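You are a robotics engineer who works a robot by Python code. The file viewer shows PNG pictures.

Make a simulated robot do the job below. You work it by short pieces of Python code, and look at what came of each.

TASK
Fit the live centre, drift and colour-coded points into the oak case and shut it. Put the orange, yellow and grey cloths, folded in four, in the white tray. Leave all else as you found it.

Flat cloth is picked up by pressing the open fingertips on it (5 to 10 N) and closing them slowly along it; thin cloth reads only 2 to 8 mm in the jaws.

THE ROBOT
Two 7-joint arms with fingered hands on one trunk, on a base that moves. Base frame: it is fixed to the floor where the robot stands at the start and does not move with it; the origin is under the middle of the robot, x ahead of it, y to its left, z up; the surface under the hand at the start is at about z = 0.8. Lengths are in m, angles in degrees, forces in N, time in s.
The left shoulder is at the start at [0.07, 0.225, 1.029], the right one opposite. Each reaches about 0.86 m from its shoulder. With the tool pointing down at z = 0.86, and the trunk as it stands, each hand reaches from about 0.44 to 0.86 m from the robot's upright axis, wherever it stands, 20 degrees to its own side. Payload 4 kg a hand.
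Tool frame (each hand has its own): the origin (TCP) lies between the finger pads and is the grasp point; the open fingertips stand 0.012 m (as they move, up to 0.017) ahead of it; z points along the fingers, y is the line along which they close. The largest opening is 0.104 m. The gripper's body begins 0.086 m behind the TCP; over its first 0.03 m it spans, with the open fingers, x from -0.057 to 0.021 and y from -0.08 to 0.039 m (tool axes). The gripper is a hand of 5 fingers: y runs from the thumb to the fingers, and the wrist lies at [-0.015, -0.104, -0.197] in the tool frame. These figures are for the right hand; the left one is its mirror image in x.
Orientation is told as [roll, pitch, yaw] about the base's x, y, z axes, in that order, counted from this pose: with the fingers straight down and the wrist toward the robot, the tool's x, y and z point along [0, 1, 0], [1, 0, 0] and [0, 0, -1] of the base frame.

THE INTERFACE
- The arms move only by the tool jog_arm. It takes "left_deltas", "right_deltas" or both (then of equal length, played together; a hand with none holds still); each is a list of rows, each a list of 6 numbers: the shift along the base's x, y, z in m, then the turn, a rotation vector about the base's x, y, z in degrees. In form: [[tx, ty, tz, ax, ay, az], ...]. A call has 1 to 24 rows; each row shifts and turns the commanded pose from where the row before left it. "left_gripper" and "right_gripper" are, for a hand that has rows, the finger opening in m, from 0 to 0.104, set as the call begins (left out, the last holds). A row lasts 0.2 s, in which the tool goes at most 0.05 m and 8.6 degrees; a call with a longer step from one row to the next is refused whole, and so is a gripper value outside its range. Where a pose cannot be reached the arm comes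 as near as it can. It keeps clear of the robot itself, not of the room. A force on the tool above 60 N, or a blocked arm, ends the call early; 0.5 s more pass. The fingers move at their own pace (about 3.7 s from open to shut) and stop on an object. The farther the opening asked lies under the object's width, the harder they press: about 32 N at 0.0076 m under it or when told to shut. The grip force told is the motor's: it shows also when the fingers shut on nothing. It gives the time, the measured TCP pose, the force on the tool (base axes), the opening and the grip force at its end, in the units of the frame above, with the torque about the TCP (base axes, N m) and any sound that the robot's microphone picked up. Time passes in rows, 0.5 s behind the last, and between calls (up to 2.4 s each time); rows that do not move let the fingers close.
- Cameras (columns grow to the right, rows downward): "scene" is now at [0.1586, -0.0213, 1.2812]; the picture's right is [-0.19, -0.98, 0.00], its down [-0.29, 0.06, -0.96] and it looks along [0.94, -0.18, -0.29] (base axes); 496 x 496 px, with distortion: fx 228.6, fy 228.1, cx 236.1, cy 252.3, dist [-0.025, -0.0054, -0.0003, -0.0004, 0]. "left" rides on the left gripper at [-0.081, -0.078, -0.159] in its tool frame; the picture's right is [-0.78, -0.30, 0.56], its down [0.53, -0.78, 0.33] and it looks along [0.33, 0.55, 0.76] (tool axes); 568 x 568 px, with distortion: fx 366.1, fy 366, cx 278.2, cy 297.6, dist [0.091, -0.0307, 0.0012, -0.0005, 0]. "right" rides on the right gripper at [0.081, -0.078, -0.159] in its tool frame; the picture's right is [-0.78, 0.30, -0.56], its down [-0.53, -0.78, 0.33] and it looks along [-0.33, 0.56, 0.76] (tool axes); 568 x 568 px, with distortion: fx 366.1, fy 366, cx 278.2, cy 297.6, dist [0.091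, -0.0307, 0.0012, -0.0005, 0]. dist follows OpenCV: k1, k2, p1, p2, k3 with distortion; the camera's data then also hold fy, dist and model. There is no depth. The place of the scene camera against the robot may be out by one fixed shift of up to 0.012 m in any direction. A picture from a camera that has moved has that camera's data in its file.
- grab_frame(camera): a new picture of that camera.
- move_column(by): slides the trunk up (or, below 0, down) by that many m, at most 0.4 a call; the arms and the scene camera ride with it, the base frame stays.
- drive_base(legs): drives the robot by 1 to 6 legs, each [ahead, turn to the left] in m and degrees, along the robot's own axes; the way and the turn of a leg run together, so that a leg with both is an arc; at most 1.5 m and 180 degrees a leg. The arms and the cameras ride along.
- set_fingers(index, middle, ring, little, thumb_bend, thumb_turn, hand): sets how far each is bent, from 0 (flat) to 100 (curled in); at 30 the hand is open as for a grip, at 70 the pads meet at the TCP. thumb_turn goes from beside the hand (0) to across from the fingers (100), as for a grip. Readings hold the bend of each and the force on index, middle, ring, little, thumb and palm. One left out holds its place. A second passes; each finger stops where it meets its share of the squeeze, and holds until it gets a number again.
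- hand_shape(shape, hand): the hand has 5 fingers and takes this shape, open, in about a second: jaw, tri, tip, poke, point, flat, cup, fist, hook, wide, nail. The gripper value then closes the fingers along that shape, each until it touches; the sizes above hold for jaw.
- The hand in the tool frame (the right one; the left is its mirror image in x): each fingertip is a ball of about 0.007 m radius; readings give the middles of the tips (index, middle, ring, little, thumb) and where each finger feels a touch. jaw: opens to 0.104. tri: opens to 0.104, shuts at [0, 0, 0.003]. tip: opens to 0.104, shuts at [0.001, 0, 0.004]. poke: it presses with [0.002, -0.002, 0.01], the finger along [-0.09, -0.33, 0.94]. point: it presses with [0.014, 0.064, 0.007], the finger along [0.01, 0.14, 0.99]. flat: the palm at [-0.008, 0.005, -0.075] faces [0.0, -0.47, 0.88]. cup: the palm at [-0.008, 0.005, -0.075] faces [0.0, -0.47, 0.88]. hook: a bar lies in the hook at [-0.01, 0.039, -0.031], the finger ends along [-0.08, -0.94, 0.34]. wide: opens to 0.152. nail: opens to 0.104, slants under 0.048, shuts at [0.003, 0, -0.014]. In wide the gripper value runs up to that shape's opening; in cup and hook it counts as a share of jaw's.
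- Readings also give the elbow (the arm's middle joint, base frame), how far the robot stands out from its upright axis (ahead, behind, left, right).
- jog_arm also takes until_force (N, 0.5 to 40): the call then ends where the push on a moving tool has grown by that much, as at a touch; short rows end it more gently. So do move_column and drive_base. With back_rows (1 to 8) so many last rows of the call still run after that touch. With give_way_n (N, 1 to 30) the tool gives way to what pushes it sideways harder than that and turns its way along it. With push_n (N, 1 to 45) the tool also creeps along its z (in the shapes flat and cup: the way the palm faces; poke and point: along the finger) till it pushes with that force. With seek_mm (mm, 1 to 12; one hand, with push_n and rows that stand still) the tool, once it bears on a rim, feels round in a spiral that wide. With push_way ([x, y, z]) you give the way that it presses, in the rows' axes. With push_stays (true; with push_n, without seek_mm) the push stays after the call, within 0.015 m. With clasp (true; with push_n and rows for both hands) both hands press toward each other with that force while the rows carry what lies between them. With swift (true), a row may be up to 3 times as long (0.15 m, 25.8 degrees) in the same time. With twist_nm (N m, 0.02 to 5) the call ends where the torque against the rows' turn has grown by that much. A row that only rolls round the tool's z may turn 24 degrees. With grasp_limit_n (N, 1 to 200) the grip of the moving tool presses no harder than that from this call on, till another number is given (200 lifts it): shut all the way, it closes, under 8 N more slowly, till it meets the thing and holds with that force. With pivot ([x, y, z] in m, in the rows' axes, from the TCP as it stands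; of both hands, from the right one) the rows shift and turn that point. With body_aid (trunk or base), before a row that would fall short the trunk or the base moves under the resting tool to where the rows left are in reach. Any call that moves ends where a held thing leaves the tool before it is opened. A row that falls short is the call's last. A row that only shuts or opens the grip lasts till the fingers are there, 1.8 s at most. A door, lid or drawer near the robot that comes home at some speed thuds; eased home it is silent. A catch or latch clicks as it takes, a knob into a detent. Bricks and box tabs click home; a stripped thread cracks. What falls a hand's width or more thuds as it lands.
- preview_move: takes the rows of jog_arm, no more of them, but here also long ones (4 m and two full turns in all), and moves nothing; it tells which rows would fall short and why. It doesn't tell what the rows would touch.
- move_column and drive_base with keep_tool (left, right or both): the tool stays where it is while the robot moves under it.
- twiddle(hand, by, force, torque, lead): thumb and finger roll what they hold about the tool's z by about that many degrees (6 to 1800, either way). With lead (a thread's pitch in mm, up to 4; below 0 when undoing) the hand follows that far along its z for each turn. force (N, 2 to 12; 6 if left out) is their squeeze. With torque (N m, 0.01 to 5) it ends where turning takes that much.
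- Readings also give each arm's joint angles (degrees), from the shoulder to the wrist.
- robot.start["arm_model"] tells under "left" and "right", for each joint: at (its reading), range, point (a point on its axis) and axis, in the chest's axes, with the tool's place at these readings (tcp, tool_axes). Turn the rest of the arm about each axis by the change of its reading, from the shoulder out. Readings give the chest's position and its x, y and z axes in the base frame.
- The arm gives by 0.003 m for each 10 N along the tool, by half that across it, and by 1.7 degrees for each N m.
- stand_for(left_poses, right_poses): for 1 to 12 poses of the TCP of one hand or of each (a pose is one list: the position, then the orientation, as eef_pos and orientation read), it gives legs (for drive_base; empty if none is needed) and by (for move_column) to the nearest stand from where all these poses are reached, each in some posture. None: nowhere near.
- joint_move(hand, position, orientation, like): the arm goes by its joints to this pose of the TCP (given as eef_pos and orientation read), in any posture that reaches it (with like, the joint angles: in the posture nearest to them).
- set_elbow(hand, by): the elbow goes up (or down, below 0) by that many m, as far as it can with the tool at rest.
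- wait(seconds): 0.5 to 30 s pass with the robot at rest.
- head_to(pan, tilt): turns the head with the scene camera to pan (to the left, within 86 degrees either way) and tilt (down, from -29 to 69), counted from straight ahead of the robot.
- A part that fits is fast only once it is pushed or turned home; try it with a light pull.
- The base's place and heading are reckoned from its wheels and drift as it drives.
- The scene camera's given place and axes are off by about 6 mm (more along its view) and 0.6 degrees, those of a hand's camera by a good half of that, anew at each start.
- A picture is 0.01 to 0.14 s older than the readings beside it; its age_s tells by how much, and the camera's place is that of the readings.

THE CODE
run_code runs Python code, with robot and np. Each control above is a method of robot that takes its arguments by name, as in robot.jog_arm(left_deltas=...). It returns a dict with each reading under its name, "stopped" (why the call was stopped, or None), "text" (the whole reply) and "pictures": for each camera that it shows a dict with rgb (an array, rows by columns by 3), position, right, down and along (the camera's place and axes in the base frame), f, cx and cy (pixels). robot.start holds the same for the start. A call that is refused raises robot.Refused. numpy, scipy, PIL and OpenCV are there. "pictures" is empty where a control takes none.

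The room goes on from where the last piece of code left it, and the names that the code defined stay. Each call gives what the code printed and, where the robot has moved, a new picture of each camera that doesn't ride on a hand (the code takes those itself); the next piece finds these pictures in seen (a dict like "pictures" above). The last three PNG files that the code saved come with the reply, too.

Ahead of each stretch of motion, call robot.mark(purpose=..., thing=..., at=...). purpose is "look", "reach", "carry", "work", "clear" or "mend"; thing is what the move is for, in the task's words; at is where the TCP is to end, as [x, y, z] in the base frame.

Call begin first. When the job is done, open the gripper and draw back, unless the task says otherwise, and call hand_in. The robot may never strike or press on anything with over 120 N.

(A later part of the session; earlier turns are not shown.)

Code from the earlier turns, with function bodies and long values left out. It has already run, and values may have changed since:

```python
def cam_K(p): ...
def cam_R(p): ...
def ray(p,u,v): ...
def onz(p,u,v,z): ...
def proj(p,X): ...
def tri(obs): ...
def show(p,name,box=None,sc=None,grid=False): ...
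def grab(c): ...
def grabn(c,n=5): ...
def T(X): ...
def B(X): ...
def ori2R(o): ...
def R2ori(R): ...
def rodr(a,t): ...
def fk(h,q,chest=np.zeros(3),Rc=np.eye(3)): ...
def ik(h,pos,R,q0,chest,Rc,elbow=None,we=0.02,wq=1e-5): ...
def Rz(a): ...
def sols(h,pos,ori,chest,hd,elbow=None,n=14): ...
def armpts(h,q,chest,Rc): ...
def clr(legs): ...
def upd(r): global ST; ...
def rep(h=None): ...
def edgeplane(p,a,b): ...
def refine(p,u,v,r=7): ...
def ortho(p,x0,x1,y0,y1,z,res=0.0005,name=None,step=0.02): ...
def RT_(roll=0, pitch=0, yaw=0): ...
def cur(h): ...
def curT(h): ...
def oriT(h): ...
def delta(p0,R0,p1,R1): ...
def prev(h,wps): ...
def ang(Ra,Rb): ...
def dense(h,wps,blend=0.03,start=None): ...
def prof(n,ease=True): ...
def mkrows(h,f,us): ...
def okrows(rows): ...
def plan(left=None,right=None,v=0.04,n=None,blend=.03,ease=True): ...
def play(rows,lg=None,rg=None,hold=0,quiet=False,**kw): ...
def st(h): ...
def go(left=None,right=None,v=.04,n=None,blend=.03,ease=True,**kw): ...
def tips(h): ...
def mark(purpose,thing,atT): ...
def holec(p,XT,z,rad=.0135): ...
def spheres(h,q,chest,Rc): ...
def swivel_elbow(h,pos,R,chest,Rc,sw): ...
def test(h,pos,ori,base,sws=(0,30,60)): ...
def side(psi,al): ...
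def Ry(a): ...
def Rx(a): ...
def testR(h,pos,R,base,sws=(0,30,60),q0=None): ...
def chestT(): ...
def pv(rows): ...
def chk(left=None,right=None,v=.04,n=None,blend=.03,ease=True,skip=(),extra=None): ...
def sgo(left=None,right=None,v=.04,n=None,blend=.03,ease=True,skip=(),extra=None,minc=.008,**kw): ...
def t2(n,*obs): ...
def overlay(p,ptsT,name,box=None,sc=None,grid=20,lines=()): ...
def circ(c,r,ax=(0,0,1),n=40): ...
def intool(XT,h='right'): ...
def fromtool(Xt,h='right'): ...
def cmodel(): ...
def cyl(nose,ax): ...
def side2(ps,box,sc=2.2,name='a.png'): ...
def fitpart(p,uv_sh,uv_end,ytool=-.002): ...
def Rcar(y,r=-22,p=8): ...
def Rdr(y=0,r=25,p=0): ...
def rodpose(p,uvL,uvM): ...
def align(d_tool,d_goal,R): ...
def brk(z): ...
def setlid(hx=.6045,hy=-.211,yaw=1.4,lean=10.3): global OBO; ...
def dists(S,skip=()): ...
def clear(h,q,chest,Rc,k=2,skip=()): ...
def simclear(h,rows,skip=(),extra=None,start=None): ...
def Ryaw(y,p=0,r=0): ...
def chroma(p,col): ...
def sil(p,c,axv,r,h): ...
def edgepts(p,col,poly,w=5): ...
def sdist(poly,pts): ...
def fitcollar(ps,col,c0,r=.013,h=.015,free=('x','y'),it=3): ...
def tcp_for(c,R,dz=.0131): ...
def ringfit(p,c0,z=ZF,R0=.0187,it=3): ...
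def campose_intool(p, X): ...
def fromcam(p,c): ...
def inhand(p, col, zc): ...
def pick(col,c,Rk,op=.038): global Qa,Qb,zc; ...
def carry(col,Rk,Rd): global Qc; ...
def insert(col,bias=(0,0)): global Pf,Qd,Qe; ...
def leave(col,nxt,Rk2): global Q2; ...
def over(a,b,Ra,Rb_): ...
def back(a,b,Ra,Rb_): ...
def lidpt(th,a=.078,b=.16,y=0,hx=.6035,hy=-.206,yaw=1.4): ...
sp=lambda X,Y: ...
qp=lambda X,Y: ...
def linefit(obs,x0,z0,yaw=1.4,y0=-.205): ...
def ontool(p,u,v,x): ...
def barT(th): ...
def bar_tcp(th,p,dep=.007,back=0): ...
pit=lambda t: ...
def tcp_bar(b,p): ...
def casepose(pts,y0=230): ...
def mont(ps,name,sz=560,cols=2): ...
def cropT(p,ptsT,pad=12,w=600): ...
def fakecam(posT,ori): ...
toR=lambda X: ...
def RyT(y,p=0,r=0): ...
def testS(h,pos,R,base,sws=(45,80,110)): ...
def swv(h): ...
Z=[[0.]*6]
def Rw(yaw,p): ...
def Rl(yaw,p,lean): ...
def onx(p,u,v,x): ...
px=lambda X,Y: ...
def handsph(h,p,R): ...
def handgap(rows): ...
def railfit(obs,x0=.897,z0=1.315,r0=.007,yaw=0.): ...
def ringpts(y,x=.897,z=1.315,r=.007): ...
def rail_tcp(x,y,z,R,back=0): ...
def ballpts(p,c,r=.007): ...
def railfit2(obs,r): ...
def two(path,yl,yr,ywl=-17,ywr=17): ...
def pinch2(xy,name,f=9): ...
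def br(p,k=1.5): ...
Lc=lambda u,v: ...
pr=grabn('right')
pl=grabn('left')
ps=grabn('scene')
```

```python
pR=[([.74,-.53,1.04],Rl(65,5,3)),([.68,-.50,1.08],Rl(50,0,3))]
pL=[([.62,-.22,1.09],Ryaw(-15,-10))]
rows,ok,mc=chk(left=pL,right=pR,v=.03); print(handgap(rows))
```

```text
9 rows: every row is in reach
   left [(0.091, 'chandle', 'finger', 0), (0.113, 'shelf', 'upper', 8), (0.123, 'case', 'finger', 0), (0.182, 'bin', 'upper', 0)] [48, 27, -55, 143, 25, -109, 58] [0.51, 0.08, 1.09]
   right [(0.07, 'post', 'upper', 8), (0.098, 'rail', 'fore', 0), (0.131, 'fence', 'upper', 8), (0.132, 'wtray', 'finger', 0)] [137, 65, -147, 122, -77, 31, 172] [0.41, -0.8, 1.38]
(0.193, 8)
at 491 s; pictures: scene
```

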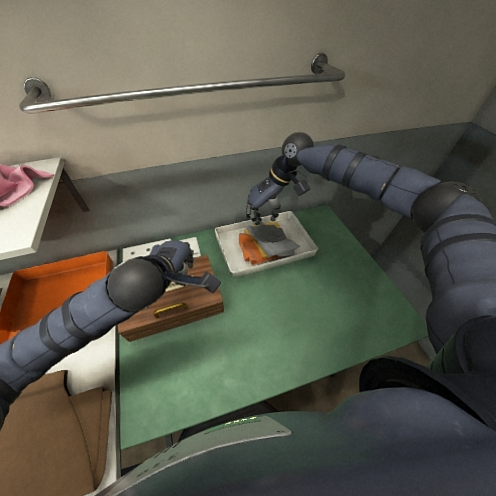

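```python
pR=[([.69,-.53,1.03],Rl(82,6,0))]
pL=[([.64,-.25,1.06],Ryaw(-20,-10))]
mark('clear','grey cloth',[.69,-.53,1.03])
r=sgo(left=pL,right=pR,v=.025,lg=.08,rg=.08,hold=3)
pr=grabn('right');pl=grabn('left');ps=grabn('scene')
show(br(pr,1.2),'a.png'); show(br(pl,1.2),'b.png'); show(ps,'c.png',box=(0,130,400,430))
```

```text
6 rows: every row is in reach
   left [(0.09, 'chandle', 'finger', 0), (0.114, 'shelf', 'fore', 0), (0.122, 'case', 'finger', 0), (0.182, 'bin', 'upper', 0)] [47, 26, -59, 136, 22, -99, 55] [0.5, 0.08, 1.08]
   right [(0.08, 'post', 'upper', 5), (0.099, 'rail', 'fore', 0), (0.13, 'wtray', 'finger', 0), (0.14, 'fence', 'upper', 5)] [71, 65, -74, 105, -76, 69, 133] [0.44, -0.8, 1.24]
L T [ 0.6399 -0.2499  1.0598] ori [  0.2 -10.  -20.3] F [-0.2 -0.7  0.6] op 0.0803 gf 0.0 ff [0.0, 0.1, 0.0, 0.0, 0.0, 0.1] el [0.504 0.079 1.079] q [46, 26, -59, 136, 22, -99, 54]
R T [ 0.6899 -0.5296  1.03  ] ori [ 0.1  6.1 82. ] F [-0.8  1.5 -0.7] op 0.0799 gf 0.0 ff [0.1, 0.0, 0.0, 0.1, 0.1, 0.0] el [ 0.441 -0.794  1.234] q [70, 65, -72, 105, -76, 69, 134]
t 492.7 stopped None ["left joints allow a turn about the tool's z of: [250.0, -20.0]", "right joints allow a turn about the tool's z of: [30.0, -320.0]", 'stops so far: 1']
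at 493 s; pictures: scene, a.png, b.png, c.png
```

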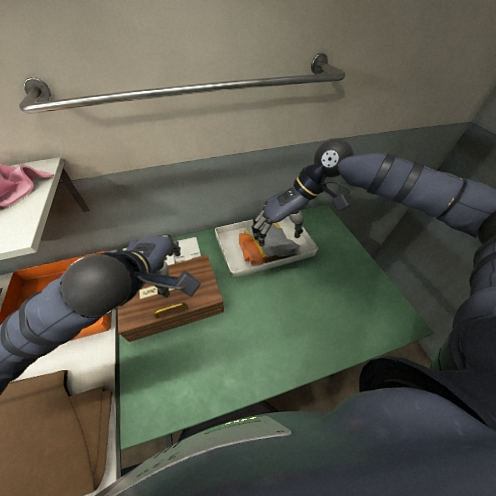

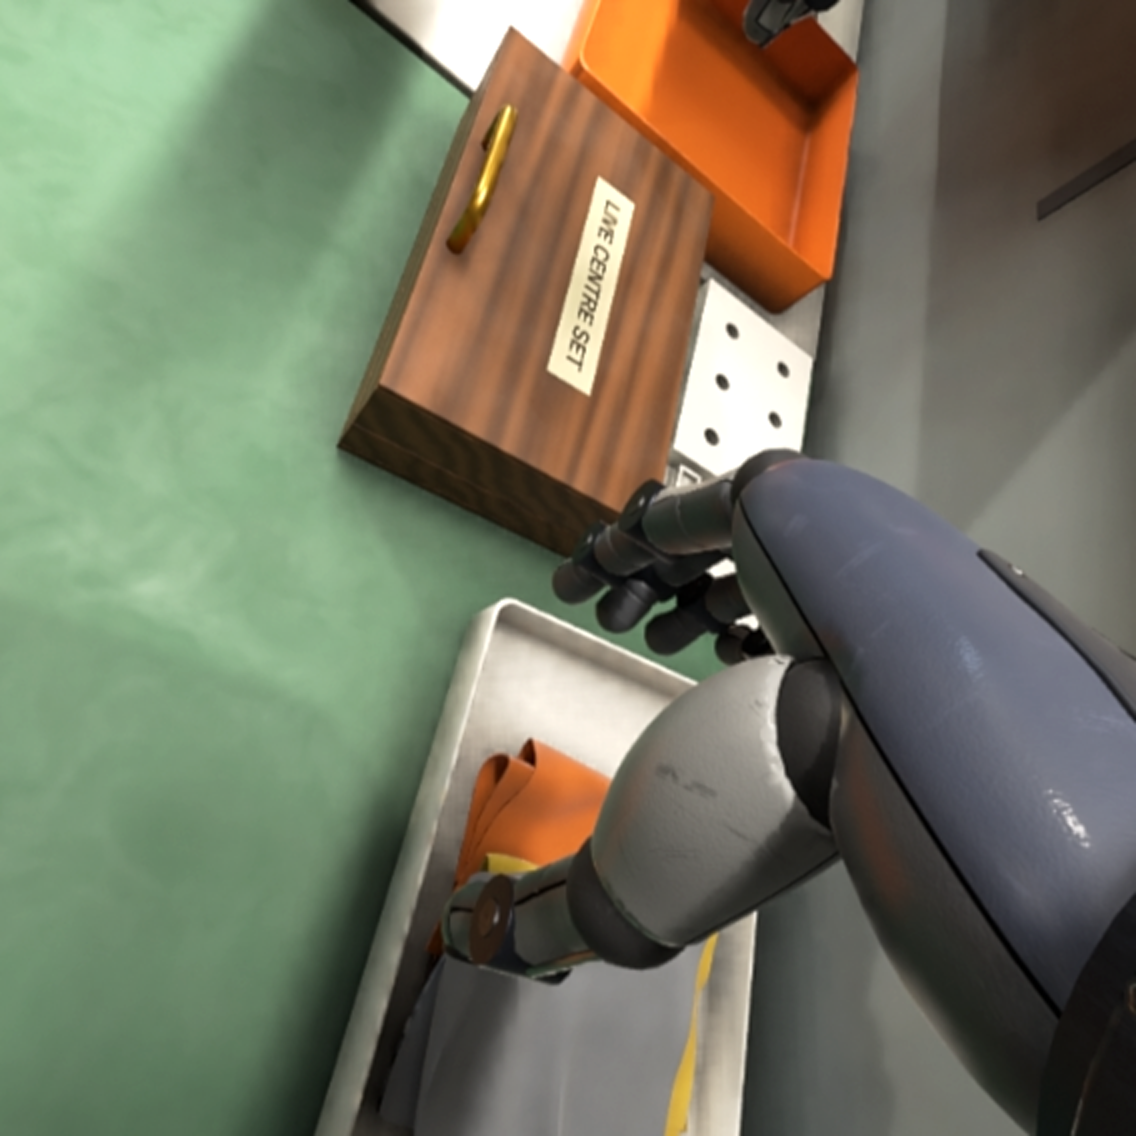

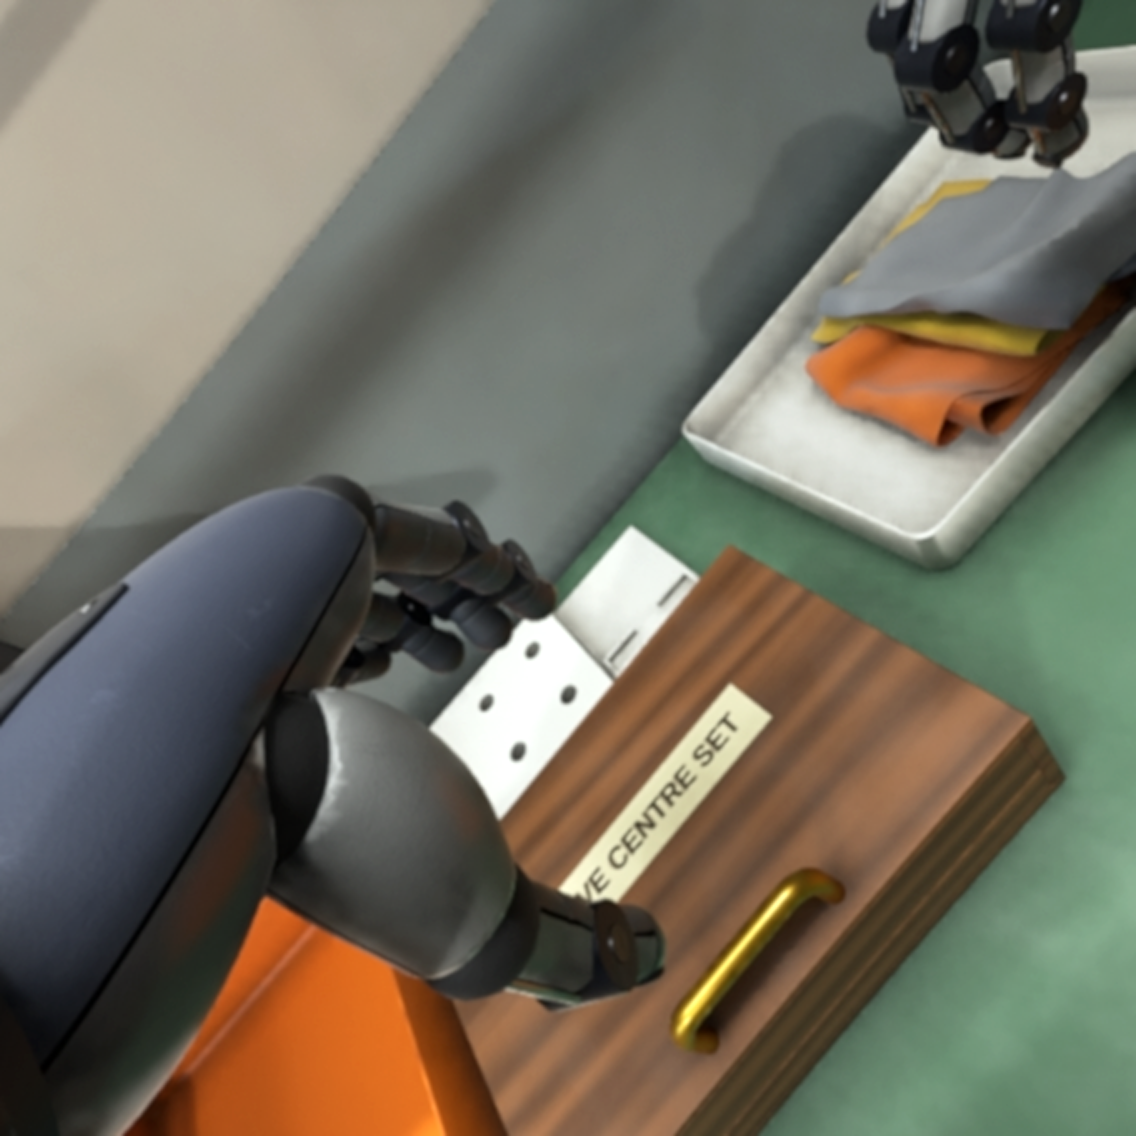

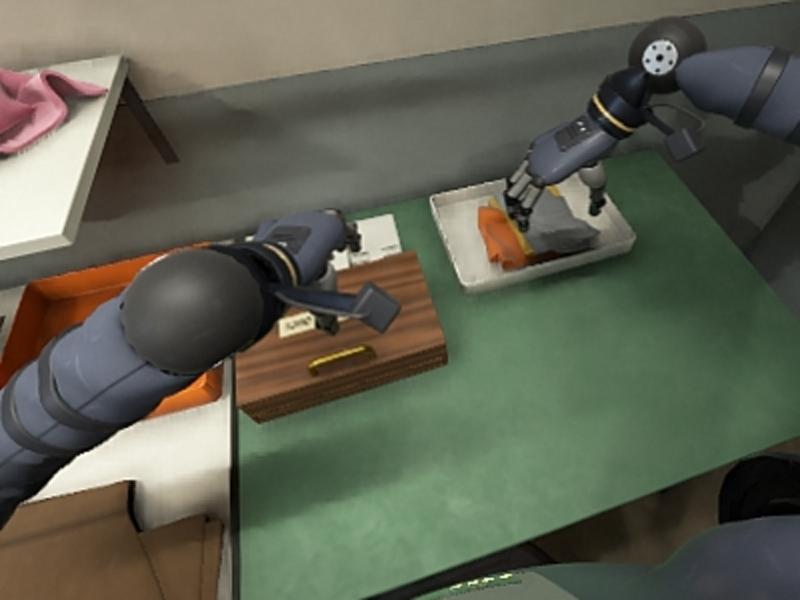

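Request:
hand_in()

```text
Handed in.
```

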